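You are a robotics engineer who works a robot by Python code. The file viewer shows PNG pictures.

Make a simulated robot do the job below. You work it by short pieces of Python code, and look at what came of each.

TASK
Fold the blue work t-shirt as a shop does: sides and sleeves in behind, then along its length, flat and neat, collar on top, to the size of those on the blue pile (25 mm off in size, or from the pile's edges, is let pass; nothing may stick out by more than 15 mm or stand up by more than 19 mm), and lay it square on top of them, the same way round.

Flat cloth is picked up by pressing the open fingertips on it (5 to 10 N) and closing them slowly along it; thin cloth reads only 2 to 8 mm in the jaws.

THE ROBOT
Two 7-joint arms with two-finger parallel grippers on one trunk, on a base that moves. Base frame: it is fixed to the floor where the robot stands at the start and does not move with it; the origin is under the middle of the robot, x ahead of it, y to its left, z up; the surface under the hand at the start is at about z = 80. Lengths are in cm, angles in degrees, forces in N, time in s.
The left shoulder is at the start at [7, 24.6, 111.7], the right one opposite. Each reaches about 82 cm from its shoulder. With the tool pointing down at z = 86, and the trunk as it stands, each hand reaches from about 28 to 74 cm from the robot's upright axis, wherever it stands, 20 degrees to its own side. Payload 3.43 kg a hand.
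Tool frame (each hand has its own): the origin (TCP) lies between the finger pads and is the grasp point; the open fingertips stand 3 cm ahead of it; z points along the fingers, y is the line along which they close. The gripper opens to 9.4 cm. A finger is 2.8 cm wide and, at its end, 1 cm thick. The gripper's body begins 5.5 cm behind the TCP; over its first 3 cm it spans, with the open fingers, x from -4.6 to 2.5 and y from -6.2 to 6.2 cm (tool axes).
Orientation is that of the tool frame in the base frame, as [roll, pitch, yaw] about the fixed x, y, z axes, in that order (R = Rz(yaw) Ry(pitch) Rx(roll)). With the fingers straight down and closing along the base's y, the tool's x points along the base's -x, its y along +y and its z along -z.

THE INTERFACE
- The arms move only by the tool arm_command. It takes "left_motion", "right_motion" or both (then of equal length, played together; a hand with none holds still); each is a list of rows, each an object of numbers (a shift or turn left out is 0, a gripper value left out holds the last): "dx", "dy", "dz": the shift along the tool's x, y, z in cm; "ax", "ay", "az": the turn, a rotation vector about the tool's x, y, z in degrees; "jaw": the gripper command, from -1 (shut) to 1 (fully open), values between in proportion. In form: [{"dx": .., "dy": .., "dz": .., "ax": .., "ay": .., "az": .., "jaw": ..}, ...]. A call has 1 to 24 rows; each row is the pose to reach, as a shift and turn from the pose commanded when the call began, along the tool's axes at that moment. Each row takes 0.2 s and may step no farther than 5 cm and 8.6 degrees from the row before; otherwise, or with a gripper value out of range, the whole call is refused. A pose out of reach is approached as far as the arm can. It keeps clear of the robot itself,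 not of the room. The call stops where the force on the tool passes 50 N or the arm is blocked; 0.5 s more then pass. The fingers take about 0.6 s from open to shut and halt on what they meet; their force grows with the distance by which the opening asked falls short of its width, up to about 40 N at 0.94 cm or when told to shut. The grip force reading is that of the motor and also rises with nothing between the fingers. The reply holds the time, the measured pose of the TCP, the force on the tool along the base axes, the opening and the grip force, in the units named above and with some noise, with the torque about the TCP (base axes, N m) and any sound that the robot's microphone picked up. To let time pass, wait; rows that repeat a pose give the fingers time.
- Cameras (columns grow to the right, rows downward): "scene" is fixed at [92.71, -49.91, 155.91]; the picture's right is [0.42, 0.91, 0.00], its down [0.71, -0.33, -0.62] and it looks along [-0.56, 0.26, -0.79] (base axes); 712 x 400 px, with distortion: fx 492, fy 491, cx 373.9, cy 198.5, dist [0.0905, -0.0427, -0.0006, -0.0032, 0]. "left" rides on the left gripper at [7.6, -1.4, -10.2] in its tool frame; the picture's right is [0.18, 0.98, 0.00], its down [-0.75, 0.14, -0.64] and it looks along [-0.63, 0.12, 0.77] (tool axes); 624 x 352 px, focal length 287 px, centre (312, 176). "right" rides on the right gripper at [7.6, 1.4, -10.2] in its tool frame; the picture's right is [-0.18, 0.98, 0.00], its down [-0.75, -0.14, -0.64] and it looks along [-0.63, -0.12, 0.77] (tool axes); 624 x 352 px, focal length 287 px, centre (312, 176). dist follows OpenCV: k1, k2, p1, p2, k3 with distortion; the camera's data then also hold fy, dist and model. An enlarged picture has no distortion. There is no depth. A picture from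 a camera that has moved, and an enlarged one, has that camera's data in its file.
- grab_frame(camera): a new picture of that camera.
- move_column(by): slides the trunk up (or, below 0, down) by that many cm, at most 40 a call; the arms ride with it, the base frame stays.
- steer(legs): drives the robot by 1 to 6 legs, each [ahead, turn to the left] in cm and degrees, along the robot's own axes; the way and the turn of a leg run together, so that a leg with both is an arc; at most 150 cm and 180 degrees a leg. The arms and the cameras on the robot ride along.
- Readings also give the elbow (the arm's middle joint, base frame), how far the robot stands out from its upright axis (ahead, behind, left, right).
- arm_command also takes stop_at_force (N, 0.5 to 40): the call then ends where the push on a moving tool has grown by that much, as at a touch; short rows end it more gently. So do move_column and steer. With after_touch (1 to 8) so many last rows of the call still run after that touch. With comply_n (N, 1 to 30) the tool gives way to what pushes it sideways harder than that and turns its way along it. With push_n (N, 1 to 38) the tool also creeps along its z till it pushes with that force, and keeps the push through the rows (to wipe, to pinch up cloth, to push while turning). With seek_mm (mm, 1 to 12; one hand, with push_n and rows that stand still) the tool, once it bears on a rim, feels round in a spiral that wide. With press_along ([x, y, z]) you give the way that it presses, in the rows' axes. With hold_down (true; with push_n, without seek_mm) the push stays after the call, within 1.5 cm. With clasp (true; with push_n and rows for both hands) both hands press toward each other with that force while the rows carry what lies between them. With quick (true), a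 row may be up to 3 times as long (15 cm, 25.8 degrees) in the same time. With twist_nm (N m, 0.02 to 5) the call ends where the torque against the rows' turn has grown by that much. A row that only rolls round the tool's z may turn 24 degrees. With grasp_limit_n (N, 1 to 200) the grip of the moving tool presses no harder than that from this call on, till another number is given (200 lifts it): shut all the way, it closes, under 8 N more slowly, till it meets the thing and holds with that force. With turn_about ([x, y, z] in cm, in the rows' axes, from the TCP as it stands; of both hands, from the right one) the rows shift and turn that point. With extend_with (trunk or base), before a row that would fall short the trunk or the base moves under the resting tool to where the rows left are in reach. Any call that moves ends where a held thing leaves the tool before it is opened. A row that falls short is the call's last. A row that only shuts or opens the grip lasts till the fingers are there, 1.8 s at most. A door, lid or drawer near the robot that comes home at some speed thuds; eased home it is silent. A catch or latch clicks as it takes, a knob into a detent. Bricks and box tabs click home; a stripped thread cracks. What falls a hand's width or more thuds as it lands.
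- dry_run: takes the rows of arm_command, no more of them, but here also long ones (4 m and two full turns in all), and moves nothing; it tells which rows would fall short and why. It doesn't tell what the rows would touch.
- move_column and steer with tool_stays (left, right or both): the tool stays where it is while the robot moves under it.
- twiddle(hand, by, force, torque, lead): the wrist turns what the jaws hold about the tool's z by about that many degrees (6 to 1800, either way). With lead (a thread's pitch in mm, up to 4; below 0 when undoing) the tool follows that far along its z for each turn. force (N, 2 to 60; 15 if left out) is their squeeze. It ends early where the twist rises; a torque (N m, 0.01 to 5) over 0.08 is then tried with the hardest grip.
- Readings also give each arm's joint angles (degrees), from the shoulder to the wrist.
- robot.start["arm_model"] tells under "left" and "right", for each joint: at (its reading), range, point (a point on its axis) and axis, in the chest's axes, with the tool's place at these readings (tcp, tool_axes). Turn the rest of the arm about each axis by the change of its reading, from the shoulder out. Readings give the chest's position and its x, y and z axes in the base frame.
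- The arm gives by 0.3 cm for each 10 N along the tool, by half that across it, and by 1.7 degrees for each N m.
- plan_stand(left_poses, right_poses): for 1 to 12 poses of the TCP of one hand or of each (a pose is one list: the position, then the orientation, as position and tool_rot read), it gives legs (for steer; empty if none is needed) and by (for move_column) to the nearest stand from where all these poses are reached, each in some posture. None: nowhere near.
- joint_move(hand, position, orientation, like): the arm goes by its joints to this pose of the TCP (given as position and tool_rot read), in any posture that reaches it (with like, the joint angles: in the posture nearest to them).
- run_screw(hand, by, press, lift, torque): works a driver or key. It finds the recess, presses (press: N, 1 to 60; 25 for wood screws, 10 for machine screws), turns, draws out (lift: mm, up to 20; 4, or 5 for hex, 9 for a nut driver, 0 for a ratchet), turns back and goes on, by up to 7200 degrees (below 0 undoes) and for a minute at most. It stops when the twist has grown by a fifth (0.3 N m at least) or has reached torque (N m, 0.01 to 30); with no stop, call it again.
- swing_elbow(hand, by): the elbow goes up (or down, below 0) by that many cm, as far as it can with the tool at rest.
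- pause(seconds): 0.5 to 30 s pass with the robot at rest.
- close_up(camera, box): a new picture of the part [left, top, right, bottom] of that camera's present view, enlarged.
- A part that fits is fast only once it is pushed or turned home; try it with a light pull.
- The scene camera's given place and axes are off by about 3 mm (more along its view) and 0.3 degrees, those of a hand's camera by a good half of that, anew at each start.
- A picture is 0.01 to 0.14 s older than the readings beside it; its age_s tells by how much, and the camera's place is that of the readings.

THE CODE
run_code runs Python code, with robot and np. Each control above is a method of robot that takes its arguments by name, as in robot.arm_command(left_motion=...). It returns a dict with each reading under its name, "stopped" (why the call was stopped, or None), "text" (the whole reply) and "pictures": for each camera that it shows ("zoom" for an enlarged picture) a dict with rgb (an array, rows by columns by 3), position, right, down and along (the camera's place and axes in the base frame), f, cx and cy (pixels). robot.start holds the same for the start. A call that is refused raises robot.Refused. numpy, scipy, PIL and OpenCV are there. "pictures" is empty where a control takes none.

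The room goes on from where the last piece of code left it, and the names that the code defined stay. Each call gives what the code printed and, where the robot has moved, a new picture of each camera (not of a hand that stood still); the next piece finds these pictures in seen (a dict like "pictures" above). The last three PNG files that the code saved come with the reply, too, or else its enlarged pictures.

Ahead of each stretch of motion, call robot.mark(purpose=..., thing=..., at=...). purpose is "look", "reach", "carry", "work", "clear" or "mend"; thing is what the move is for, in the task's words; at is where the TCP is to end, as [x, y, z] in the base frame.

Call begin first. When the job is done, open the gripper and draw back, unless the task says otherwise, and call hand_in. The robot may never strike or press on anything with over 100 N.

Request:
begin()

```text
The code runs in /workdir/runs/start0.
clock: 0.0
left_position: [42.28, -2.63, 110.04]
left_tool_rot: [-179.9, 0.1, 180.0]
left_ft_force: [0.0, 0.0, 0.0]
left_wrist_torque: [0.0, 0.0, 0.0]
left_finger_gap: 9.41
left_gripper_force: 0.1
left_joint angles: [151.9, 2.2, 51.2, 91.9, 1.0, -86.2, 79.8]
left_elbow: [22.3, 23.4, 136.4]
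right_position: [39.73, -44.43, 112.79]
right_tool_rot: [-180.0, 0.0, -180.0]
right_ft_force: [0.0, 0.0, 0.0]
right_wrist_torque: [0.0, 0.0, 0.0]
right_finger_gap: 9.41
right_gripper_force: 0.0
right_joint angles: [160.4, -15.3, -48.3, 104.1, 51.8, -89.2, -25.9]
right_elbow: [18.4, -19.1, 137.9]
trunk travel left (down, up): [-69.7, 14.3]
robot x, y, heading: [0.22, 0.09, -0.2]
stands out: [48.0, 27.0, 32.0, 51.0]
chest position: [0.02, -0.0, 111.7]
chest axes: [[1.0, 0.0, -0.0002], [0.0, 1.0, 0.0001], [0.0002, -0.0001, 1.0]]
at 0 s; pictures: scene, right, left
```

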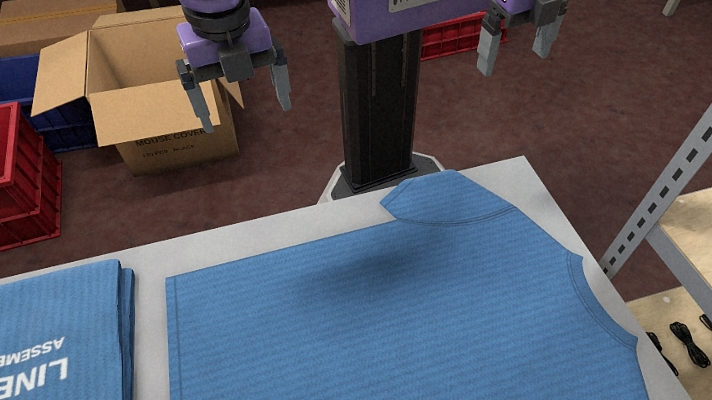

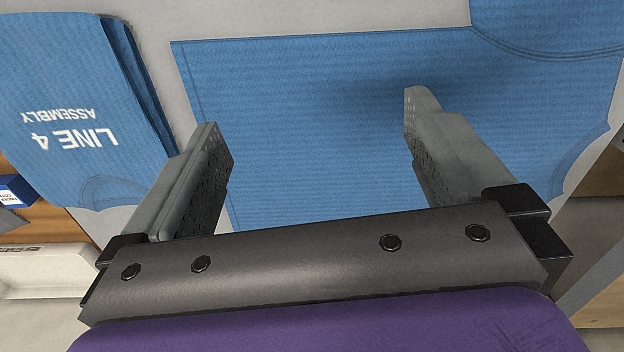

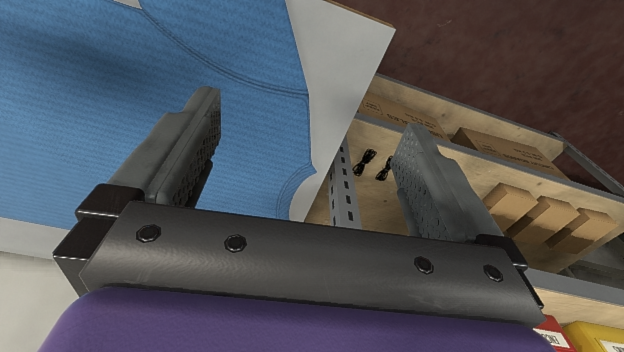

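```python
import cv2, os
from PIL import Image
print(robot.start.keys())
for k,v in robot.start['pictures'].items():
    print(k,{a:(b if a!='rgb' else b.shape) for a,b in v.items()})
print(robot.start['arm_model'])
print(robot.start['text'])
print(os.getcwd(), os.listdir('.'))
```

```text
dict_keys(['stopped', 'text', 'clock', 'left_position', 'left_tool_rot', 'left_ft_force', 'left_wrist_torque', 'left_finger_gap', 'left_gripper_force', 'left_joint angles', 'left_elbow', 'right_position', 'right_tool_rot', 'right_ft_force', 'right_wrist_torque', 'right_finger_gap', 'right_gripper_force', 'right_joint angles', 'right_elbow', 'trunk travel left (down, up)', 'robot x, y, heading', 'stands out', 'chest position', 'chest axes', 'pictures', 'arm_model'])
scene {'position': array([ 92.71, -49.91, 155.91]), 'right': array([0.4225, 0.9064, 0.    ]), 'down': array([ 0.7141, -0.3329, -0.6158]), 'along': array([-0.5581,  0.2602, -0.7879]), 'f': 492.0, 'cx': 373.9, 'cy': 198.5, 'fy': 491.0, 'dist': array([ 0.0905, -0.0427, -0.0006, -0.0032,  0.    ]), 'model': 'radial', 'age_s': 0.068, 'rgb': (400, 712, 3)}
right {'position': array([ 32.09, -43.  , 122.97]), 'right': array([ 1.850e-01,  9.828e-01, -6.000e-04]), 'down': array([ 0.7531, -0.1413,  0.6426]), 'along': array([ 0.6314, -0.1193, -0.7662]), 'f': 287.0, 'cx': 312.0, 'cy': 176.0, 'age_s': 0.039, 'rgb': (352, 624, 3)}
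left {'position': array([ 34.65,  -4.05, 120.26]), 'right': array([-0.1831,  0.9831, -0.002 ]), 'down': array([0.7522, 0.1413, 0.6437]), 'along': array([ 0.6331,  0.1162, -0.7653]), 'f': 287.0, 'cx': 312.0, 'cy': 176.0, 'age_s': 0.04, 'rgb': (352, 624, 3)}
{'left': {'at': [151.87, 2.22, 51.2, 91.87, 0.96, -86.16, 79.81], 'range': [[-66.0, 170.0], [-23.0, 147.0], [-147.0, 147.0], [2.0, 144.0], [-164.0, 164.0], [-164.0, 164.0], [-172.0, 172.0]], 'point': [[6.98, 17.72, 0.01], [6.98, 24.64, 0.01], [11.07, 24.97, 7.66], [22.3, 23.45, 24.73], [29.65, 15.14, 24.13], [42.19, -2.59, 17.36], [42.2, -2.6, 11.86]], 'axis': [[0.0, -1.0, 0.0001], [-0.8819, 0.0, 0.4714], [-0.471, -0.0387, -0.8813], [0.6759, 0.6262, -0.3888], [-0.5512, 0.7796, 0.2974], [-0.8537, -0.152, 0.498], [-0.0028, 0.0017, 1.0]], 'slides': [False, False, False, False, False, False, False], 'tcp': [42.24, -2.62, -1.64], 'tool_axes': [[-1.0, 0.0004, -0.0028], [0.0004, 1.0, -0.0017], [0.0028, -0.0017, -1.0]]}, 'right': {'at': [160.38, -15.25, -48.25, 104.14, 51.75, -89.19, -25.87], 'range': [[-66.0, 170.0], [-23.0, 147.0], [-147.0, 147.0], [2.0, 144.0], [-164.0, 164.0], [-164.0, 164.0], [-172.0, 172.0]], 'point': [[6.98, -17.7, 0.01], [6.98, -24.62, 0.01], [9.79, -22.33, 7.9], [18.41, -19.13, 26.21], [26.19, -27.06, 26.02], [39.68, -44.4, 20.12], [39.69, -44.4, 14.62]], 'axis': [[0.0, -1.0, 0.0001], [0.942, 0.0, -0.3357], [0.3238, 0.2631, 0.9088], [0.644, 0.6424, -0.4155], [0.593, -0.7623, -0.2594], [-0.3773, -0.7795, -0.4999], [0.0011, -0.0008, -1.0]], 'slides': [False, False, False, False, False, False, False], 'tcp': [39.7, -44.41, 1.12], 'tool_axes': [[-1.0, 0.0001, -0.0011], [0.0001, 1.0, -0.0008], [0.0011, -0.0008, -1.0]]}}
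clock: 0.0
left_position: [42.28, -2.63, 110.04]
left_tool_rot: [-179.9, 0.1, 180.0]
left_ft_force: [0.0, 0.0, 0.0]
left_wrist_torque: [0.0, 0.0, 0.0]
left_finger_gap: 9.41
left_gripper_force: 0.1
left_joint angles: [151.9, 2.2, 51.2, 91.9, 1.0, -86.2, 79.8]
left_elbow: [22.3, 23.4, 136.4]
right_position: [39.73, -44.43, 112.79]
right_tool_rot: [-180.0, 0.0, -180.0]
right_ft_force: [0.0, 0.0, 0.0]
right_wrist_torque: [0.0, 0.0, 0.0]
right_finger_gap: 9.41
right_gripper_force: 0.0
right_joint angles: [160.4, -15.3, -48.3, 104.1, 51.8, -89.2, -25.9]
right_elbow: [18.4, -19.1, 137.9]
trunk travel left (down, up): [-69.7, 14.3]
robot x, y, heading: [0.22, 0.09, -0.2]
stands out: [48.0, 27.0, 32.0, 51.0]
chest position: [0.02, -0.0, 111.7]
chest axes: [[1.0, 0.0, -0.0002], [0.0, 1.0, 0.0001], [0.0002, -0.0001, 1.0]]
/workdir/runs/start0 ['now.json', '.link', '.new', '.mark', '.shown', 'printed.txt', 'pics']
at 0 s; pictures: none, as the robot has not moved
```

```python
from PIL import ImageDraw
def proj(c,P):
    P=np.asarray(P,float); d=P-c['position']
    x=d@c['right']; y=d@c['down']; z=d@c['along']
    a=x/z; b=y/z
    if 'dist' in c and c['dist'] is not None:
        k1,k2,p1,p2,k3=c['dist']; r2=a*a+b*b
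        r2c=np.minimum(r2,1.5)
        s=1+k1*r2c+k2*r2c**2+k3*r2c**3
        a,b=a*s+2*p1*a*b+p2*(r2+2*a*a), b*s+p1*(r2+2*b*b)+2*p2*a*b
    u=c['f']*a+c['cx']; v=c.get('fy',c['f'])*b+c['cy']
    u=np.where(z>0,u,-1e4); v=np.where(z>0,v,-1e4)
    return np.stack([u,v],-1)
def ray(c,uv):
    uv=np.asarray(uv,float).reshape(-1,2)
    K=np.array([[c['f'],0,c['cx']],[0,c.get('fy',c['f']),c['cy']],[0,0,1]])
    D=np.array(c['dist'],float) if 'dist' in c and c['dist'] is not None else np.zeros(5)
    n=cv2.undistortPoints(uv.reshape(-1,1,2),K,D).reshape(-1,2)
    r=n[:,:1]*c['right']+n[:,1:]*c['down']+c['along']
    return r/np.linalg.norm(r,axis=1,keepdims=True)
def onz(c,uv,z=80):
    r=ray(c,uv); t=(z-c['position'][2])/r[:,2]
    return c['position']+r*t[:,None]
def tri(obs):
    A=np.zeros((3,3));b=np.zeros(3)
    for c,uv in obs:
        r=ray(c,uv)[0]; M=np.eye(3)-np.outer(r,r); A+=M; b+=M@c['position']
    p=np.linalg.solve(A,b)
    return p,[np.round(proj(c,p)-np.array(uv),1) for c,uv in obs]
def top(c,z=80,xr=(15,115),yr=(-105,35),s=8,grid=True,name=None,step=10):
    # picture: up = +x, left = +y
    xs=np.arange(xr[1],xr[0],-1/s); ys=np.arange(yr[1],yr[0],-1/s)
    X,Y=np.meshgrid(xs,ys,indexing='ij')
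    uv=proj(c,np.stack([X,Y,np.full_like(X,z)],-1)).astype(np.float32)
    im=cv2.remap(np.ascontiguousarray(c['rgb']),uv[...,0],uv[...,1],cv2.INTER_CUBIC)
    if grid: im=addgrid(im,xr,yr,s,step)
    if name: Image.fromarray(im).save(name)
    return im
def addgrid(im,xr,yr,s,step=10):
    ov=im.copy()
    for x in range(int(np.ceil(xr[0]/step))*step,int(xr[1])+1,step):
        r=int(round((xr[1]-x)*s)); cv2.line(ov,(0,r),(im.shape[1],r),(255,255,0),1)
    for y in range(int(np.ceil(yr[0]/step))*step,int(yr[1])+1,step):
        q=int(round((yr[1]-y)*s)); cv2.line(ov,(q,0),(q,im.shape[0]),(255,255,0),1)
    im=cv2.addWeighted(ov,0.35,im,0.65,0)
    for x in range(int(np.ceil(xr[0]/step))*step,int(xr[1])+1,step):
        r=int(round((xr[1]-x)*s)); cv2.putText(im,str(x),(2,r-2),0,0.45,(255,255,0),1,cv2.LINE_AA)
    for y in range(int(np.ceil(yr[0]/step))*step,int(yr[1])+1,step):
        q=int(round((yr[1]-y)*s)); cv2.putText(im,str(y),(q+2,12),0,0.45,(255,255,0),1,cv2.LINE_AA)
    return im
S0=robot.start['pictures']
for k in S0: top(S0[k],name=f'top_{k}.png')
```

```text
at 0 s; pictures: top_scene.png, top_right.png, top_left.png
```

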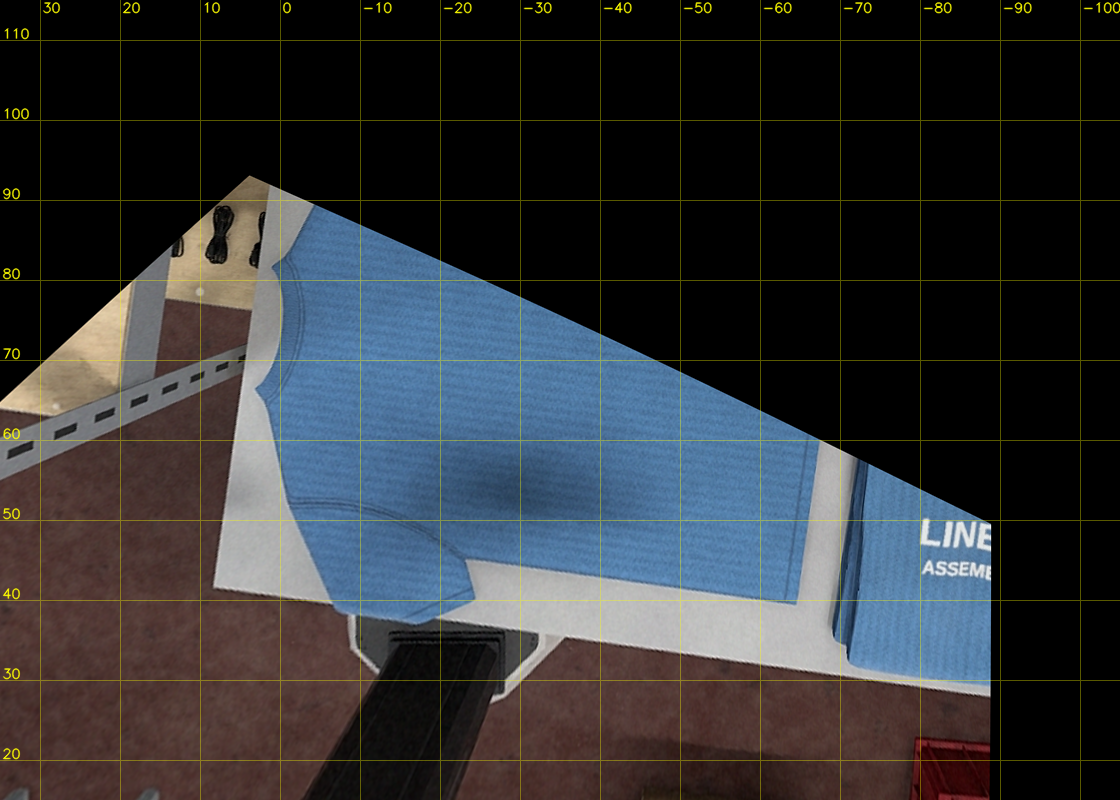

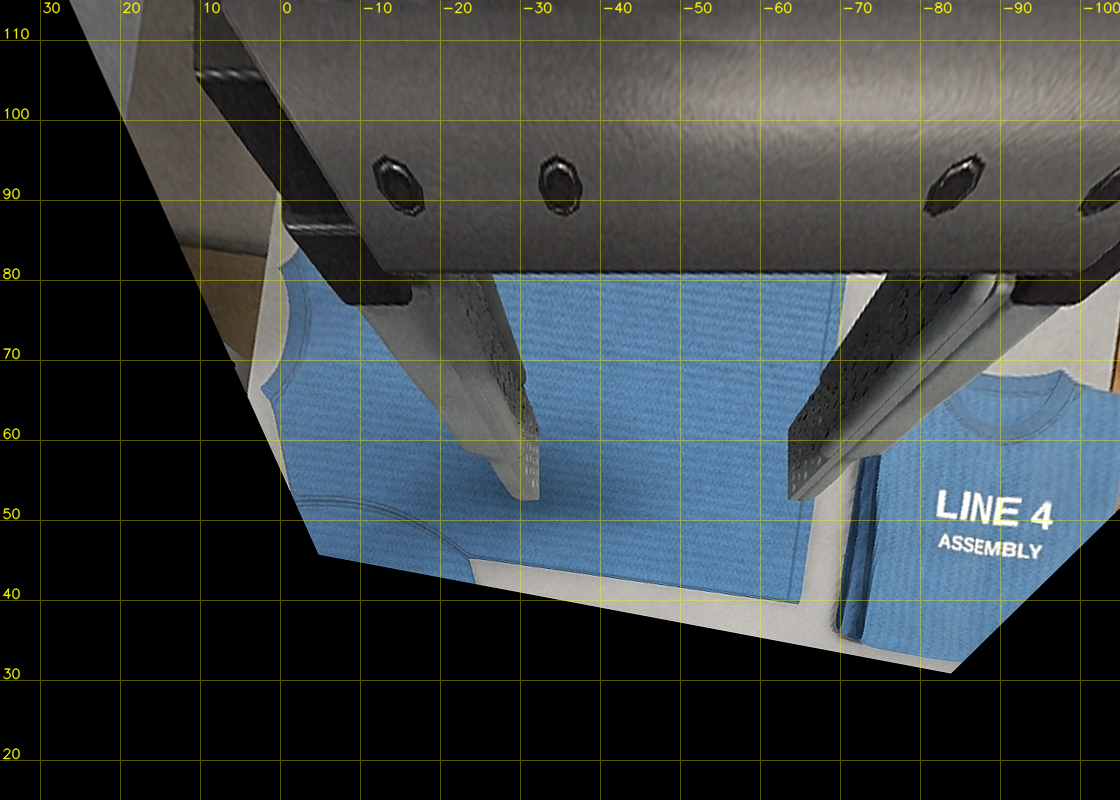

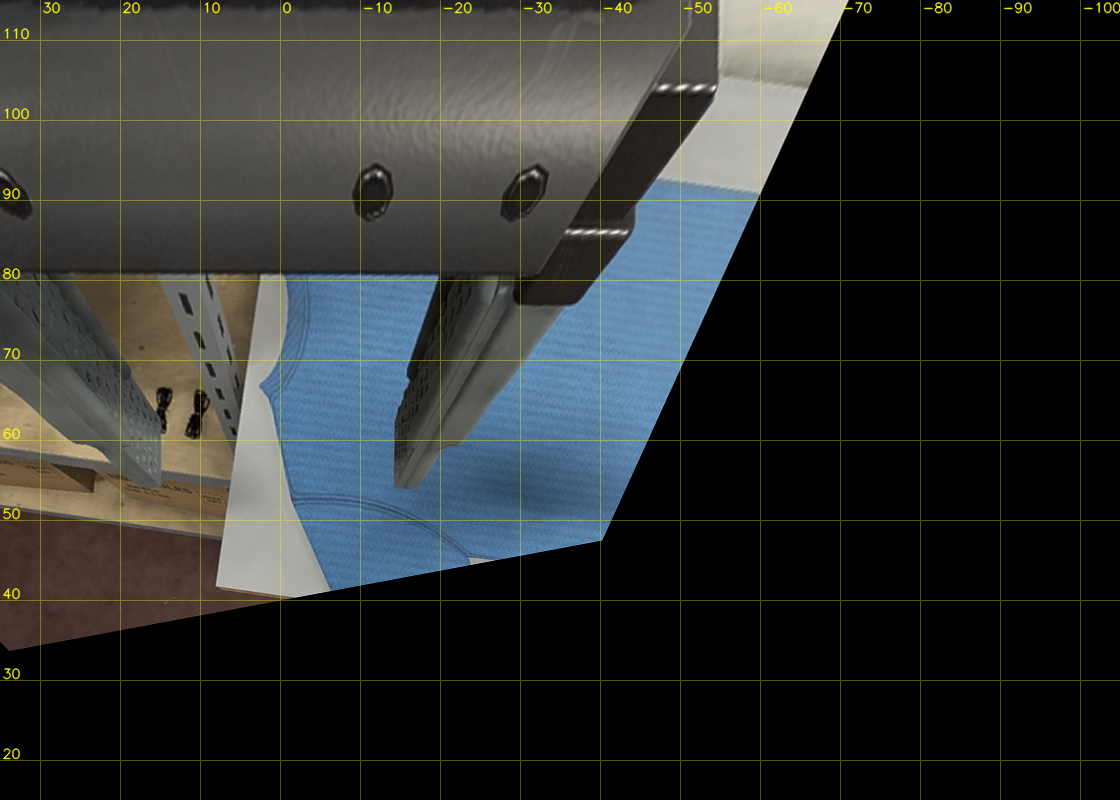

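```python
Z={}
def cu(cam,box,name=None):
    r=robot.close_up(camera=cam,box=box); c=r['pictures']['zoom']
    if name: Image.fromarray(c['rgb']).save(name+'.png'); Z[name]=c
    return c
c=cu('scene',[0,240,240,400],'z_pile_s'); print({a:(b if a!='rgb' else b.shape) for a,b in c.items()})
c=cu('right',[0,0,240,240],'z_pile_r'); print({a:(b if a!='rgb' else b.shape) for a,b in c.items()})
c=cu('scene',[350,140,600,280],'z_sl_s')
```

```text
{'position': array([ 92.71, -49.91, 155.91]), 'right': array([0.4225, 0.9064, 0.    ]), 'down': array([ 0.7141, -0.3329, -0.6158]), 'along': array([-0.5581,  0.2602, -0.7879]), 'f': 1239.1, 'cx': 906.8, 'cy': -101.0, 'age_s': 0.068, 'rgb': (398, 712, 3)}
{'position': array([ 32.09, -43.  , 122.97]), 'right': array([ 1.850e-01,  9.828e-01, -6.000e-04]), 'down': array([ 0.7531, -0.1413,  0.6426]), 'along': array([ 0.6314, -0.1193, -0.7662]), 'f': 420.9, 'cx': 457.6, 'cy': 258.1, 'age_s': 0.039, 'rgb': (352, 624, 3)}
at 0 s; pictures: z_pile_s.png, z_pile_r.png, z_sl_s.png
```

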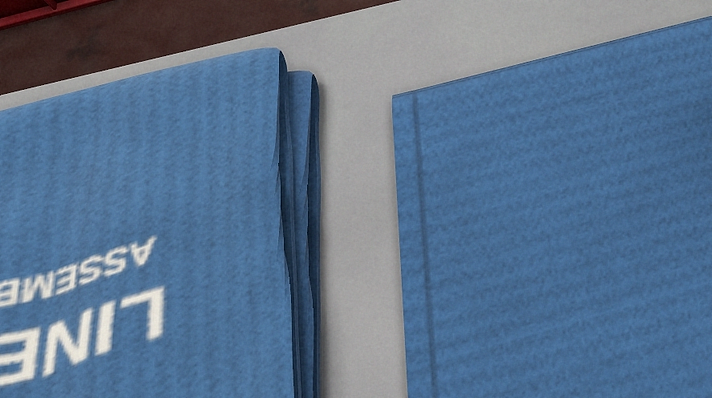

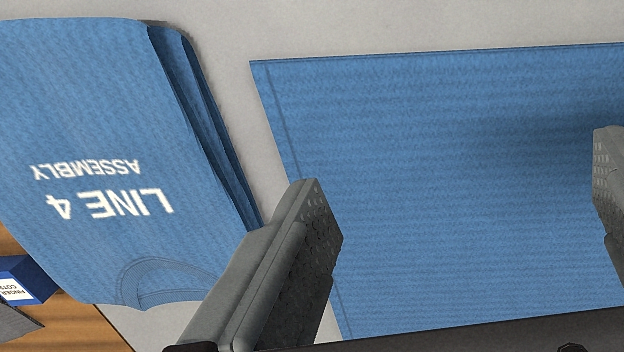

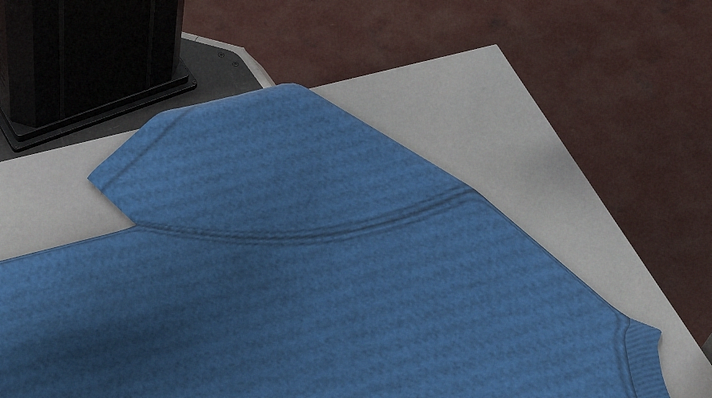

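```python
s=Z['z_pile_s']; r=Z['z_pile_r']
print('hem corner',tri([(s,(392,95)),(r,(249.5,61))]))
print('L corner',tri([(s,(163,286)),(r,(162,188))]))
print('L top',tri([(s,(163,337)),(r,(174,212))]))
print('A foot',tri([(s,(156,236)),(r,(139,159))]))
print('table corner',tri([(S0['scene'],(524,156)),(S0['left'],(396,28))]))
print('neck',tri([(S0['scene'],(583,257)),(S0['left'],(316.5,172))]))
print(onz(Z['z_sl_s'],[(496,45),(87,179),(135,226),(472,188),(661,330),(300,84),(160,113)]))
print(onz(s,[(0,96),(400,0),(392,95),(711,16)]))
TH=np.radians(-7.9)
Uax=np.array([np.cos(TH),np.sin(TH),0]); Vax=np.array([-np.sin(TH),np.cos(TH),0]); Zax=np.array([0,0,1.])
RT=np.stack([Uax,Vax,Zax],1)
def B(p): return np.asarray(p,float)@RT.T
def T(p): return np.asarray(p,float)@RT
def ttop(c,z=80,xr=(30,120),yr=(-105,25),s=9,grid=True,name=None,step=10):
    xs=np.arange(xr[1],xr[0],-1/s); ys=np.arange(yr[1],yr[0],-1/s)
    X,Y=np.meshgrid(xs,ys,indexing='ij')
    uv=proj(c,B(np.stack([X,Y,np.full_like(X,z)],-1))).astype(np.float32)
    im=cv2.remap(np.ascontiguousarray(c['rgb']),uv[...,0],uv[...,1],cv2.INTER_CUBIC)
    if grid: im=addgrid(im,xr,yr,s,step)
    if name: Image.fromarray(im).save(name)
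    return im
ttop(S0['scene'],name='t1.png')
```

```text
hem corner (array([ 39.61322924, -64.45784176,  80.26770654]), [array([-1.7, -0.1]), array([1.3, 0. ])])
L corner (array([ 49.14553149, -78.62181356,  83.39007826]), [array([-0.4,  0. ]), array([ 0.1, -0. ])])
L top (array([ 52.22064699, -79.07494818,  83.33634516]), [array([-3.6, -0.5]), array([ 1.9, -0.2])])
A foot (array([ 45.64347939, -78.74863985,  83.41571245]), [array([-0.8, -0.1]), array([ 0.4, -0. ])])
table corner (array([41.79484674,  8.30083775, 79.79485196]), [array([-0.8,  0.1]), array([0.8, 0.9])])
neck (array([66.65812728,  2.75096799, 80.3998793 ]), [array([-0.8,  0.2]), array([0.5, 0.5])])
[[ 41.86800069   8.31940697  80.        ]
 [ 40.37388873 -24.41535705  80.        ]
 [ 45.29286415 -23.20620071  80.        ]
 [ 52.14108259  -0.99764066  80.        ]
 [ 66.52858765   3.27428055  80.        ]
 [ 39.06127609  -6.77451098  80.        ]
 [ 37.22823455 -17.18906078  80.        ]]
[[ 28.11544199 -88.99170348  80.        ]
 [ 31.7806573  -62.3783504   80.        ]
 [ 39.49047851 -64.40364882  80.        ]
 [ 42.6951272  -42.23515998  80.        ]]
at 0 s; pictures: t1.png
```

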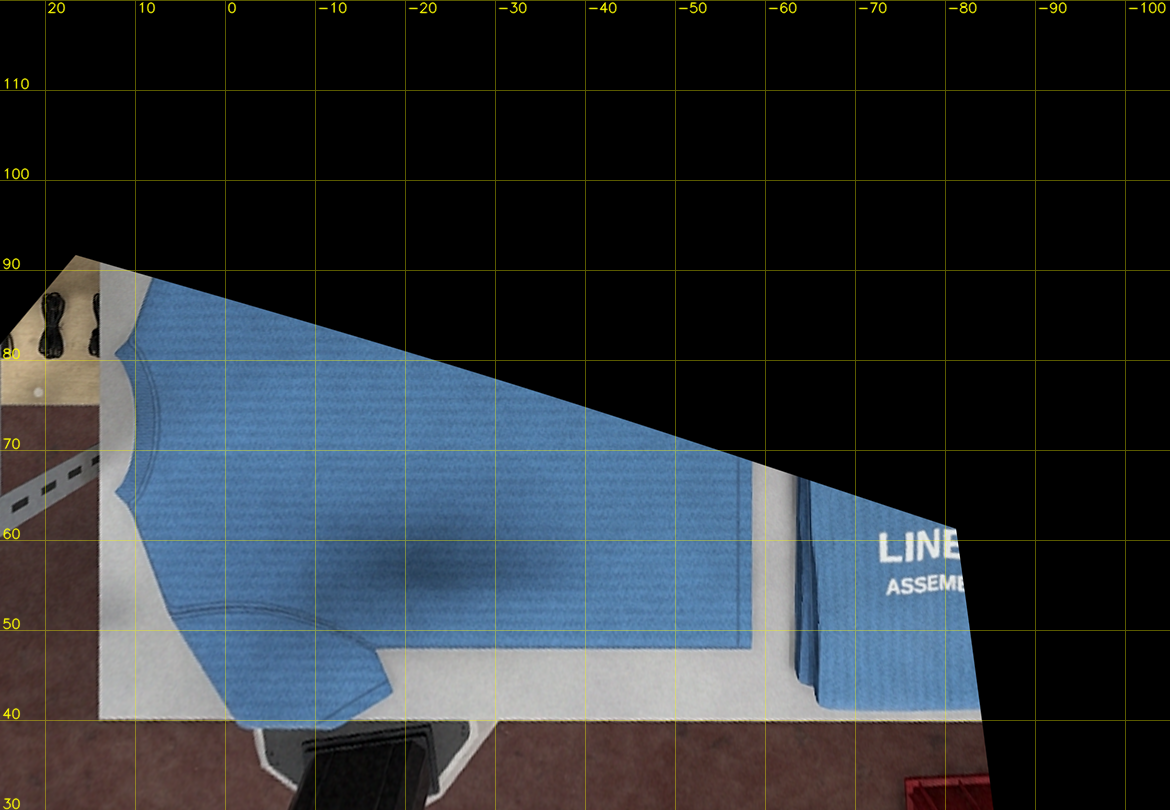

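```python
a=ttop(Z['z_pile_r'],z=83.3,xr=(38,85),yr=(-100,-55),s=14,step=5)
b=ttop(Z['z_pile_s'],z=83.3,xr=(38,85),yr=(-100,-55),s=14,step=5)
Image.fromarray(np.hstack([a,b])).save('t1.png')
c=cu('left',[0,150,260,300],'z_far_l')
c=cu('right',[0,140,200,330],'z_right_r')
```

```text
at 0 s; pictures: t1.png, z_far_l.png, z_right_r.png
```

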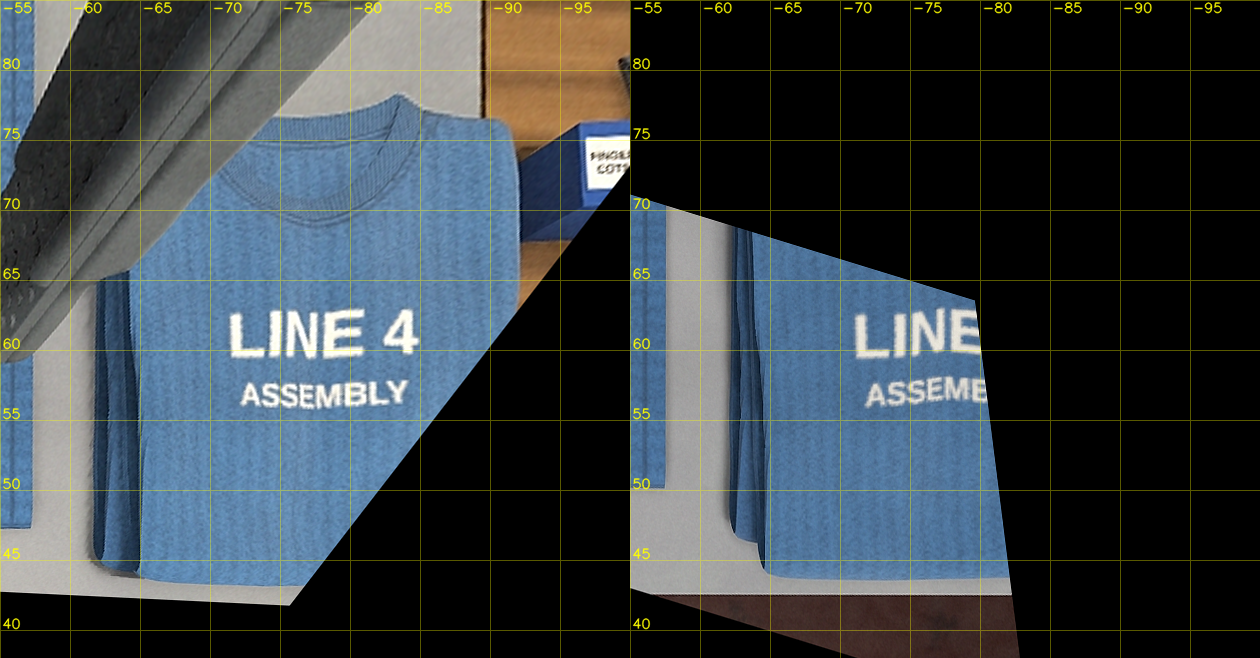

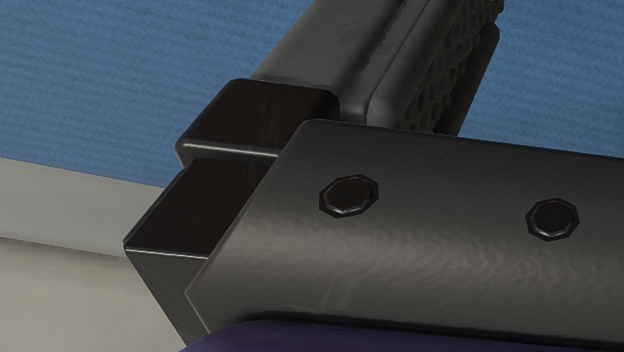

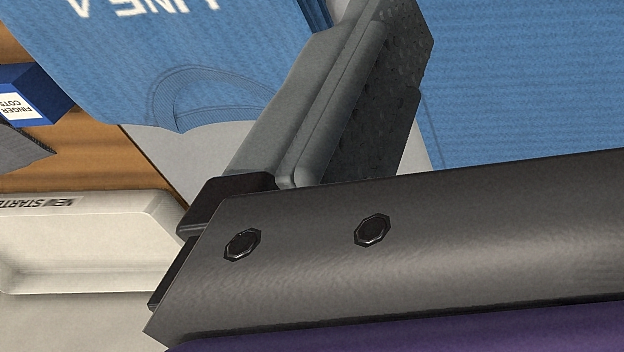

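```python
from scipy.spatial.transform import Rotation as Rot
def Rm(e): return Rot.from_euler('xyz',e,degrees=True).as_matrix()
def Eu(R): return Rot.from_matrix(R).as_euler('xyz',degrees=True)
RD=np.diag([-1.,1,-1])
def ori(yaw=0,lean=0,side=0):
    # table frame: fingers down, closing along v at yaw 0; lean>0: the tips point ahead (+u); side>0: tips point to +v
    return RT@Rot.from_euler('x',side,degrees=True).as_matrix()@Rot.from_euler('y',-lean,degrees=True).as_matrix()@Rot.from_euler('z',yaw,degrees=True).as_matrix()@RD
def pose(p,R): return [float(x) for x in list(B(p))+list(Eu(R))]
for u in [50,70,80,85,90,95,100,105]:
  for lean in [0,30]:
    try:
        r=robot.plan_stand(left_poses=[pose([u,0,83],ori(0,lean))],right_poses=[pose([u,-55,83],ori(0,lean))])
        print(u,lean,r['text'][:300].replace('\n',' | '))
    except Exception as e: print(u,lean,'ERR',e)
```

```text
50 0 legs: [[0.0, -90.0], [7.5, 0.0], [0.0, 90.0]] | by: 0.0
50 30 legs: [] | by: 0.0
70 0 legs: [[0.0, -18.4], [23.72, 0.0], [0.0, 18.4]] | by: 0.0
70 30 legs: [[0.0, -26.6], [16.77, 0.0], [0.0, 26.6]] | by: 0.0
80 0 legs: [[0.0, -26.6], [33.54, 0.0], [0.0, 26.6]] | by: 0.0
80 30 legs: [[0.0, -18.4], [23.72, 0.0], [0.0, 18.4]] | by: 0.0
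85 0 legs: [[0.0, -36.9], [37.5, 0.0], [0.0, 36.9]] | by: 0.0
85 30 legs: [[0.0, -45.0], [31.82, 0.0], [0.0, 45.0]] | by: 0.0
90 0 legs: [[0.0, -31.0], [43.73, 0.0], [0.0, 31.0]] | by: 0.0
90 30 legs: [[0.0, -26.6], [33.54, 0.0], [0.0, 26.6]] | by: 0.0
95 0 legs: [[0.0, -38.7], [48.02, 0.0], [0.0, 38.7]] | by: -10.0
95 30 legs: [[0.0, -45.0], [42.43, 0.0], [0.0, 45.0]] | by: 0.0
100 0 legs: [[0.0, -45.0], [53.03, 0.0], [0.0, 45.0]] | by: -10.0
100 30 legs: [[0.0, -31.0], [43.73, 0.0], [0.0, 31.0]] | by: 0.0
105 0 legs: [[0.0, -45.0], [53.03, 0.0], [0.0, 45.0]] | by: -10.0
105 30 legs: [[0.0, -45.0], [53.03, 0.0], [0.0, 45.0]] | by: -10.0
at 0 s; pictures: scene
```

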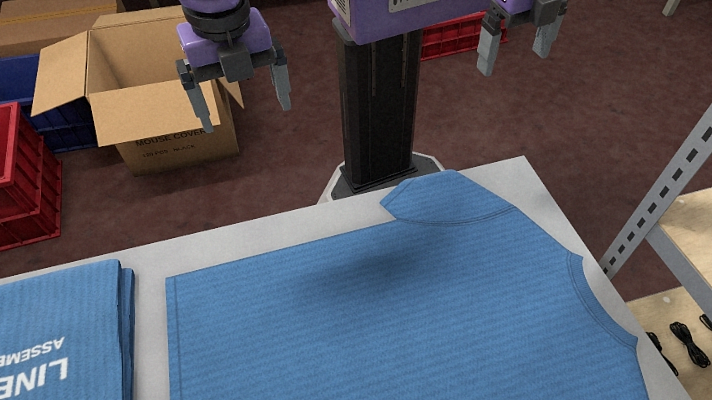

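```python
c=cu('scene',[290,0,470,210],'z_robot')
sc=S0['scene']
for z in [10,15,20,25,30,35,40]:
    print(z,np.round(onz(sc,[(355,191),(416,172),(319,200),(437,156),(342,165)],z),1).tolist())
for z in [90,95,100,105]:
    print(z,np.round(onz(sc,[(357,44),(470,15)],z),1).tolist())
for u,v in [(120,-25),(140,-25),(90,-100),(90,50),(70,-60),(85,-80)]:
    r=robot.plan_stand(left_poses=[pose([u,v+25,83],ori(0,0))],right_poses=[pose([u,v-25,83],ori(0,0))]); print(u,v,r['text'][:300].replace('\n',' | '))
```

```text
10 [[-17.0, -6.7, 10.0], [-15.7, 18.9, 10.0], [-18.7, -20.7, 10.0], [-19.6, 30.5, 10.0], [-31.3, -6.1, 10.0]]
15 [[-13.2, -8.2, 15.0], [-11.9, 16.5, 15.0], [-14.9, -21.7, 15.0], [-15.8, 27.8, 15.0], [-27.1, -7.6, 15.0]]
20 [[-9.5, -9.7, 20.0], [-8.2, 14.1, 20.0], [-11.1, -22.7, 20.0], [-11.9, 25.0, 20.0], [-22.8, -9.1, 20.0]]
25 [[-5.7, -11.2, 25.0], [-4.5, 11.8, 25.0], [-7.2, -23.7, 25.0], [-8.1, 22.3, 25.0], [-18.6, -10.6, 25.0]]
30 [[-1.9, -12.6, 30.0], [-0.8, 9.4, 30.0], [-3.4, -24.7, 30.0], [-4.2, 19.5, 30.0], [-14.3, -12.1, 30.0]]
35 [[1.8, -14.1, 35.0], [2.9, 7.1, 35.0], [0.4, -25.7, 35.0], [-0.4, 16.8, 35.0], [-10.1, -13.6, 35.0]]
40 [[5.6, -15.6, 40.0], [6.6, 4.7, 40.0], [4.2, -26.7, 40.0], [3.5, 14.0, 40.0], [-5.8, -15.1, 40.0]]
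90 [[4.8, -13.0, 90.0], [5.8, 15.7, 90.0]]
95 [[11.5, -15.8, 95.0], [12.4, 10.7, 95.0]]
100 [[18.1, -18.6, 100.0], [19.0, 5.7, 100.0]]
105 [[24.8, -21.4, 105.0], [25.6, 0.7, 105.0]]
120 -25 legs: None | by: None
140 -25 legs: None | by: None
90 -100 legs: [[0.0, -79.4], [122.09, 0.0], [0.0, 79.4]] | by: -10.0
90 50 legs: [[0.0, 53.1], [75.0, 0.0], [0.0, -53.1]] | by: -10.0
70 -60 legs: [[0.0, -45.0], [42.43, 0.0], [0.0, 45.0]] | by: 0.0
85 -80 legs: [[0.0, -66.0], [73.87, 0.0], [0.0, 66.0]] | by: 0.0
at 0 s; pictures: scene, z_robot.png
```

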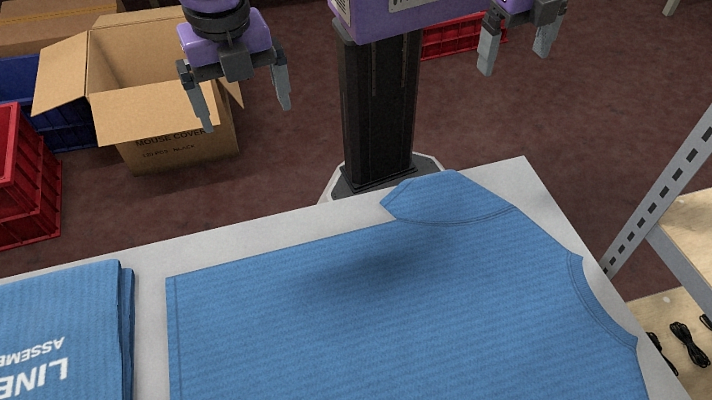

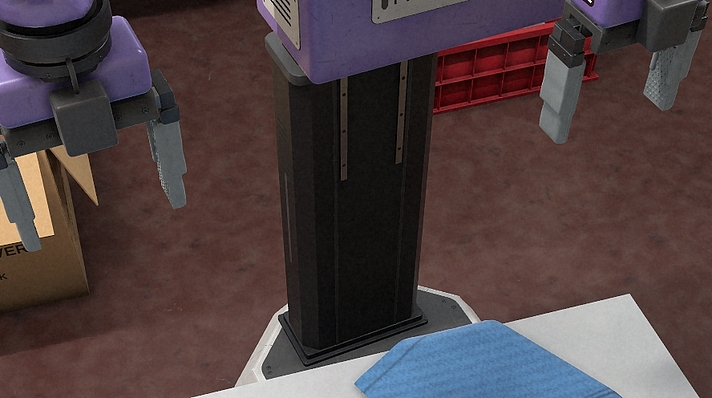

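```python
import time
np.set_printoptions(precision=2,suppress=True)
print('box foot',T(onz(sc,[(135,175),(238,154)],0)))
for z in (25,30,35,40): print('box flap',z,T(onz(sc,[(98,146),(232,124),(244,108),(88,95),(215,76)],z)).tolist())
print('crate foot',T(onz(sc,[(60,236),(0,251),(62,165)],0)))
# shelf post
a=T(onz(sc,[(606,276),(712,120)],80)); b=T(onz(S0['left'],[(340,145),(346,222)],80)); print(a,b,T(sc['position']),T(S0['left']['position']))
c=cu('scene',[560,90,712,330],'z_shelf')
c=cu('left',[290,60,624,260],'z_shelf_l')
```

```text
box foot [[-58.07 -90.47   0.  ]
 [-58.06 -49.38   0.  ]]
box flap 25 [[-50.849471991030235, -93.7873586988035, 25.0], [-49.12091321324613, -47.35156938382015, 25.0], [-56.81424168261753, -41.76399474547434, 25.0], [-80.79500941098682, -97.88095801996481, 25.0], [-79.51855923581924, -50.170579285395014, 25.0]]
box flap 30 [[-45.137934995362684, -91.60671874571804, 29.999999999999986], [-43.475397101307266, -46.944506289453784, 30.0], [-50.87488520442046, -41.57034447817795, 30.0], [-73.93972719264887, -95.54396640080489, 30.0], [-72.71202998422054, -49.655846421661344, 30.000000000000014]]
box flap 35 [[-39.4263979996951, -89.42607879263257, 35.000000000000014], [-37.82988098936838, -46.53744319508743, 35.000000000000014], [-44.93552872622342, -41.37669421088155, 35.0], [-67.0844449743109, -93.20697478164499, 35.0], [-65.90550073262187, -49.141113557927675, 35.0]]
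box flap 40 [[-33.714861004027576, -87.24543883954712, 40.0], [-32.18436487742951, -46.13038010072108, 40.0], [-38.996172248026376, -41.183043943585155, 40.0], [-60.22916275597294, -90.86998316248508, 40.0], [-59.09897148102316, -48.626380694194005, 40.0]]
crate foot [[ -34.85 -116.32    0.  ]
 [ -34.09 -135.41    0.  ]
 [ -72.03 -117.98    0.  ]]
[[69.93 13.95 80.  ]
 [42.92 57.22 80.  ]] [[59.07 13.69 80.  ]
 [76.81 22.24 80.  ]] [ 98.69 -36.69 155.91] [ 34.88   0.75 120.26]
at 0 s; pictures: z_shelf.png, z_shelf_l.png
```

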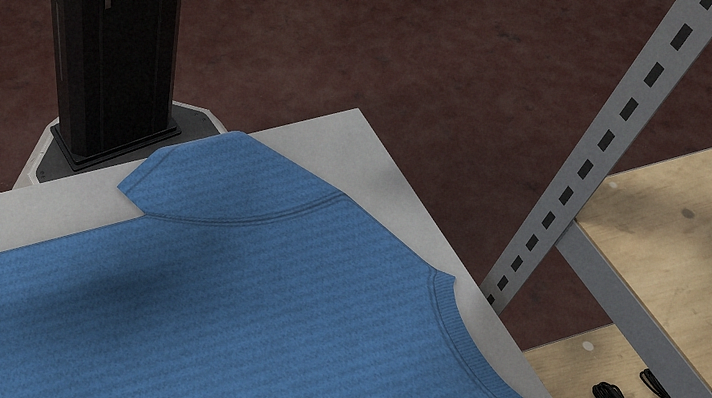

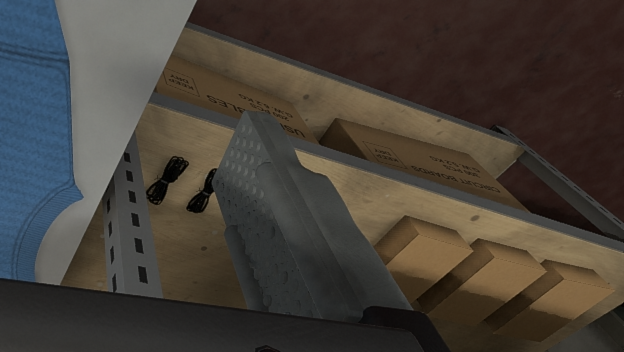

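```python
from scipy.optimize import least_squares
AM=robot.start['arm_model']
def fk(h,q):
    m=AM[h]; R=np.eye(3); t=np.zeros(3); pts=[]; axs=[]
    for i in range(7):
        a=np.array(m['axis'][i]); a=a/np.linalg.norm(a); p=np.array(m['point'][i])
        pts.append(R@p+t); axs.append(R@a)
        th=np.radians(q[i]-m['at'][i]); K=np.array([[0,-a[2],a[1]],[a[2],0,-a[0]],[-a[1],a[0],0]])
        Ri=np.eye(3)+np.sin(th)*K+(1-np.cos(th))*K@K
        t=R@(p-Ri@p)+t; R=R@Ri
    return R@np.array(m['tcp'])+t, R@np.array(m['tool_axes']).T, np.array(pts), np.array(axs)
def ik(h,p,R,q0,n=60):
    lo,hi=np.array(AM[h]['range']).T; q=np.array(q0,float); mid=(lo+hi)/2
    for it in range(n):
        P,Q,pts,axs=fk(h,q)
        e=np.r_[p-P,20*Rot.from_matrix(R@Q.T).as_rotvec()]
        if np.linalg.norm(e)<0.02: break
        J=np.vstack([np.cross(axs,P-pts).T,20*axs.T])
        w=np.ones(7)
        for k in range(2):
            Jw=J*w
            dq=np.degrees(w*(Jw.T@np.linalg.solve(Jw@Jw.T+2.0*np.eye(6),e)))
            w=np.where(((q<=lo+2.01)&(dq<0))|((q>=hi-2.01)&(dq>0)),0,w)
        m=np.abs(dq).max()
        if m>10: dq*=10/m
        q=np.clip(q+dq,lo+2,hi-2)
    P,Q,pts,axs=fk(h,q)
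    return q,np.linalg.norm(p-P),np.degrees(np.linalg.norm(Rot.from_matrix(R@Q.T).as_rotvec())),pts
def chk(h,stand,poses,q0=None,show=True):
    # stand: (u,v,heading in table frame,chest z); poses: (table pos, base-frame R)
    Rc=RT@Rot.from_euler('z',stand[2],degrees=True).as_matrix(); pc=B([stand[0],stand[1],stand[3]])
    q=AM[h]['at'] if q0 is None else q0; out=[]
    for p,R in poses:
        q,ep,er,pts=ik(h,Rc.T@(B(p)-pc),Rc.T@R,q,150)
        el=T(Rc@pts[3]+pc); out.append((ep,er))
        if show: print(h,np.round(p,1),'err %.1f %.1f'%(ep,er),np.round(q).astype(int),'elbow',np.round(el).astype(int),'sw %.1f'%np.linalg.norm(pts[5]-pts[1]))
    return q,out
m=AM['left']; P=np.array(m['point']); print(np.linalg.norm(P[3]-P[1]),np.linalg.norm(P[5]-P[3]),np.linalg.norm(P[5]-np.array(m['tcp'])))
for stand in [(12,-28,0,111.7),(20,-28,0,111.7)]:
    print(stand)
    chk('left',stand,[([42,-5,83],ori(0,30)),([46,-5,94],ori(0,15)),([59,-5,99],ori(0,-10)),([76,-5,84],ori(0,-50))])
    chk('right',stand,[([50,-55,83],ori(0,30)),([52,-55,90],ori(0,15)),([59,-55,92],ori(0,-10)),([68,-55,84],ori(0,-50))])
for stand in [(40,-28,0,111.7),(40,-28,0,105)]:
    print(stand)
    chk('left',stand,[([104,-5,83],ori(0,0)),([100,-5,94],ori(0,15)),([87,-5,99],ori(0,30)),([70,-5,84],ori(0,50))])
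    chk('right',stand,[([96,-55,83],ori(0,0)),([94,-55,90],ori(0,15)),([87,-55,92],ori(0,30)),([78,-55,84],ori(0,50))])
```

```text
29.10664700717003 33.58586905232615 19.00008947347354
(12, -28, 0, 111.7)
left [42 -5 83] err 6.3 10.6 [139 -21   4 142 -16  27  22] elbow [ 39 -14 130] sw 26.3
left [46 -5 94] err 2.2 5.9 [168  33  12 142 -52 -47  69] elbow [ 27  12 135] sw 26.3
left [59 -5 99] err 0.0 0.0 [146  29  25 103 -14 -83  54] elbow [ 36  10 132] sw 43.8
left [76 -5 84] err 6.5 16.1 [  82    0   -1    4   59 -146   60] elbow [ 47  -3 105] sw 62.6
right [ 50 -55  83] err 1.1 1.7 [143  42   1 142  19  42 -75] elbow [ 34 -72 127] sw 26.3
right [ 52 -55  90] err 0.0 0.0 [ 161   22    0  138  104   23 -129] elbow [ 30 -64 136] sw 28.4
right [ 59 -55  92] err 0.0 0.0 [ 137   39   27  104  106   79 -170] elbow [ 37 -70 127] sw 43.4
right [ 68 -55  84] err 3.9 29.7 [  98   34   56   68   88  110 -170] elbow [ 44 -67 114] sw 55.2
(20, -28, 0, 111.7)
left [42 -5 83] err 12.2 28.7 [168 -21  32 142 -11 -26  63] elbow [ 35 -15 137] sw 26.3
left [46 -5 94] err 6.4 17.2 [168  31  14 142 -35 -56  64] elbow [ 35  11 136] sw 26.3
left [59 -5 99] err 0.0 0.0 [160  33  19 122 -16 -77  56] elbow [ 38  11 134] sw 35.8
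left [76 -5 84] err 1.6 7.8 [  81   -1   -3    8   81 -162   79] elbow [ 55  -4 104] sw 62.7
right [ 50 -55  83] err 6.2 10.5 [137   3 -10 142 -36  31   9] elbow [ 49 -55 131] sw 26.3
right [ 52 -55  90] err 3.1 8.3 [165  28  -3 142 -54 -31  54] elbow [ 36 -66 136] sw 26.3
right [ 59 -55  92] err 0.0 0.0 [154  32  10 123 -26 -63  47] elbow [ 40 -67 133] sw 35.4
right [ 68 -55  84] err 0.0 0.0 [ 103   14   20   57   22 -125   52] elbow [ 55 -59 115] sw 57.7
(40, -28, 0, 111.7)
left [104  -5  83] err 0.0 0.0 [105  16  33  56 -23 -71  39] elbow [ 75   3 117] sw 57.9
left [100  -5  94] err 0.0 0.0 [134  24  26  91 -39 -52  49] elbow [ 68   7 128] sw 48.1
left [87 -5 99] err 0.0 0.0 [168  24  11 133 -70 -29  76] elbow [ 55   8 137] sw 30.8
left [70 -5 84] err 6.5 11.9 [  84   48   24  142 -162 -122  170] elbow [ 67  17 107] sw 26.3
right [ 96 -55  83] err 0.0 0.0 [119 -21 -26  85  61 -56 -16] elbow [ 72 -44 123] sw 50.0
right [ 94 -55  90] err 0.0 0.0 [140 -20 -18 106  64 -37 -34] elbow [ 67 -43 131] sw 42.3
right [ 87 -55  92] err 0.0 0.0 [159  18   1 133  62  15 -83] elbow [ 60 -62 136] sw 30.8
right [ 78 -55  84] err 3.5 1.6 [130  43  -1 142 -30  70 -56] elbow [ 65 -72 123] sw 26.3
(40, -28, 0, 105)
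left [104  -5  83] err 0.0 0.0 [113  17  34  60 -20 -77  42] elbow [ 74   4 114] sw 57.1
left [100  -5  94] err 0.0 0.0 [140  26  29  89 -33 -63  49] elbow [ 66   8 124] sw 48.7
left [87 -5 99] err 0.0 0.0 [168  48  26 129 -62 -62  77] elbow [ 54  17 124] sw 32.3
left [70 -5 84] err 10.0 26.6 [168 -21  28 142 -77 -23 127] elbow [ 55 -15 130] sw 26.3
right [ 96 -55  83] err 0.0 0.0 [129 -21 -25  88  58 -63 -11] elbow [ 70 -43 120] sw 49.2
right [ 94 -55  90] err 0.0 0.0 [148 -21 -18 106  58 -46 -24] elbow [ 64 -43 127] sw 42.3
right [ 87 -55  92] err 0.0 0.0 [168 -18 -10 133  79 -24 -62] elbow [ 56 -44 132] sw 30.8
right [ 78 -55  84] err 6.3 8.8 [ 144  -21  -16  142  161  -56 -123] elbow [ 65 -43 125] sw 26.3
at 0 s; pictures: none, as the robot has not moved
```

```python
def tipoff(R,tip):  # TCP (table frame) for the fingertips' centre at tip
    return np.asarray(tip,float)-3*T(R[:,2])
def W(tip,yaw=0,lean=0,side=0):
    R=ori(yaw,lean,side); return (tipoff(R,tip),R)
for cz in (111.7,118,124):
  for u0,u1 in [(7,26),(12,26)]:
    print('--- chest',cz,'stands',u0,u1)
    q,_=chk('left',(u0,-28,0,cz),[W([42.5,-4,80.3],0,20),W([50,-4,93],0,0)])
    q,_=chk('left',(u1,-28,0,cz),[W([64,-4,93],0,0),W([74,-4,82],0,-45)],q)
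    q,_=chk('right',(u0,-28,0,cz),[W([50,-54,80.3],0,20),W([52,-54,86],0,0)])
    q,_=chk('right',(u1,-28,0,cz),[W([64,-54,86],0,0),W([67,-54,82],0,-45)],q)
```

```text
--- chest 111.7 stands 7 26
left [41.5 -4.  83.1] err 1.8 3.7 [145 -21  -2 142 -51  24  53] elbow [ 32 -14 132] sw 26.3
left [50. -4. 96.] err 0.0 0.0 [158  29  15 121 -27 -59  51] elbow [ 26  10 134] sw 36.2
left [64. -4. 96.] err 0.0 0.0 [166  30  11 132 -29 -57  53] elbow [ 42  11 136] sw 31.2
left [76.1 -4.  84.1] err 0.0 0.0 [ 102   12   23   54   20 -121   53] elbow [ 61   1 115] sw 58.3
right [ 49.  -54.   83.1] err 0.0 0.0 [143  25   4 133  50  24 -79] elbow [ 32 -65 131] sw 30.5
right [ 52. -54.  89.] err 0.0 0.0 [ 145   30   14  116  116   51 -157] elbow [ 31 -66 131] sw 38.2
right [ 64. -54.  89.] err 0.0 0.0 [ 155   31    7  132  112   44 -149] elbow [ 46 -67 133] sw 31.3
right [ 69.1 -54.   84.1] err 1.1 13.5 [ 109   41   43   91   96  104 -170] elbow [ 56 -70 117] sw 48.0
--- chest 111.7 stands 12 26
left [41.5 -4.  83.1] err 4.6 10.1 [143 -21  -1 142 -61  21  64] elbow [ 38 -14 132] sw 26.3
left [50. -4. 96.] err 0.0 0.0 [166  32  12 132 -31 -58  55] elbow [ 28  12 135] sw 31.2
left [64. -4. 96.] err 0.0 0.0 [166  32  12 132 -31 -58  55] elbow [ 42  12 135] sw 31.2
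left [76.1 -4.  84.1] err 0.0 0.0 [ 102   12   24   54   19 -121   54] elbow [ 61   2 115] sw 58.3
right [ 49.  -54.   83.1] err 0.3 0.5 [146  31   2 142  40  31 -77] elbow [ 35 -67 131] sw 26.3
right [ 52. -54.  89.] err 0.0 0.0 [ 152   30    9  127  114   46 -152] elbow [ 33 -67 133] sw 33.3
right [ 64. -54.  89.] err 0.0 0.0 [ 155   30    7  132  113   44 -149] elbow [ 46 -67 133] sw 31.3
right [ 69.1 -54.   84.1] err 1.2 13.4 [ 109   41   43   91   97  104 -170] elbow [ 56 -70 117] sw 47.9
--- chest 118 stands 7 26
left [41.5 -4.  83.1] err 0.0 0.0 [130 -21  -3 140 -27  38  24] elbow [ 37 -13 133] sw 27.0
left [50. -4. 96.] err 0.0 0.0 [151  15   8 121 -21 -41  37] elbow [ 30   4 141] sw 36.2
left [64. -4. 96.] err 0.0 0.0 [157  15   6 132 -24 -35  38] elbow [ 47   4 143] sw 31.2
left [76.1 -4.  84.1] err 0.0 0.0 [  92    7   19   44   22 -118   47] elbow [ 62  -1 116] sw 60.1
right [ 49.  -54.   83.1] err 0.0 0.0 [128  32  10 127  34  33 -76] elbow [ 35 -68 131] sw 33.2
right [ 52. -54.  89.] err 0.0 0.0 [ 135   28   14  114  112   42 -150] elbow [ 34 -66 134] sw 39.3
right [ 64. -54.  89.] err 0.0 0.0 [ 143   27    7  129  107   33 -138] elbow [ 51 -65 137] sw 32.6
right [ 69.1 -54.   84.1] err 1.0 13.0 [  93   43   56   86   84  106 -170] elbow [ 56 -70 117] sw 49.9
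--- chest 118 stands 12 26
left [41.5 -4.  83.1] err 2.4 3.2 [126 -21  -2 142 -25  41  21] elbow [ 43 -14 131] sw 26.3
left [50. -4. 96.] err 0.0 0.0 [157  13   5 132 -21 -34  35] elbow [ 33   3 143] sw 31.2
left [64. -4. 96.] err 0.0 0.0 [157  13   5 132 -21 -34  35] elbow [ 47   3 143] sw 31.2
left [76.1 -4.  84.1] err 0.0 0.0 [  92    7   18   44   23 -118   47] elbow [ 62  -1 116] sw 60.1
right [ 49.  -54.   83.1] err 0.0 0.0 [129  39   8 136  23  42 -75] elbow [ 39 -71 130] sw 29.1
right [ 52. -54.  89.] err 0.0 0.0 [ 140   28    9  125  108   36 -142] elbow [ 38 -66 136] sw 34.5
right [ 64. -54.  89.] err 0.0 0.0 [ 143   27    7  129  107   33 -138] elbow [ 51 -65 137] sw 32.6
right [ 69.1 -54.   84.1] err 1.0 13.0 [  92   43   56   86   84  106 -170] elbow [ 56 -70 117] sw 49.9
--- chest 124 stands 7 26
left [41.5 -4.  83.1] err 0.0 0.0 [115 -20  -5 132 -22  44  18] elbow [ 40 -13 133] sw 31.2
left [50. -4. 96.] err 0.0 0.0 [141  11   6 119 -22 -29  32] elbow [ 34   2 144] sw 37.1
left [64. -4. 96.] err 0.0 0.0 [145   8   4 129 -25 -21  33] elbow [ 52   1 146] sw 32.3
left [76.1 -4.  84.1] err 0.0 0.0 [  76    4   21   21   24 -125   48] elbow [ 60  -3 114] sw 62.4
right [ 49.  -54.   83.1] err 0.0 0.0 [113  36  16 120  24  37 -74] elbow [ 37 -69 131] sw 36.7
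right [ 52. -54.  89.] err 0.0 0.0 [ 124   26   14  109  109   35 -144] elbow [ 37 -65 136] sw 41.3
right [ 64. -54.  89.] err 0.0 0.0 [ 130   21    6  124  101   23 -126] elbow [ 56 -63 139] sw 34.9
right [ 69.1 -54.   84.1] err 1.1 13.0 [  90   35   48   79   93   95 -170] elbow [ 58 -68 122] sw 52.1
--- chest 124 stands 12 26
left [41.5 -4.  83.1] err 0.0 0.0 [112 -21  -3 138 -20  54  10] elbow [ 45 -13 132] sw 28.1
left [50. -4. 96.] err 0.0 0.0 [145   7   3 129 -20 -21  28] elbow [ 38   0 146] sw 32.3
left [64. -4. 96.] err 0.0 0.0 [145   7   3 129 -20 -21  28] elbow [ 52   0 146] sw 32.3
left [76.1 -4.  84.1] err 0.0 0.0 [  76    3   19   21   26 -125   48] elbow [ 60  -3 114] sw 62.4
right [ 49.  -54.   83.1] err 0.0 0.0 [112  42  14 128  13  46 -73] elbow [ 41 -71 130] sw 32.9
right [ 52. -54.  89.] err 0.0 0.0 [ 128   25    9  120  102   28 -131] elbow [ 42 -64 138] sw 36.7
right [ 64. -54.  89.] err 0.0 0.0 [ 130   23    7  124   99   24 -125] elbow [ 55 -64 139] sw 34.9
right [ 69.1 -54.   84.1] err 1.1 13.2 [  91   34   45   79   96   93 -170] elbow [ 58 -67 122] sw 52.1
at 0 s; pictures: none, as the robot has not moved
```

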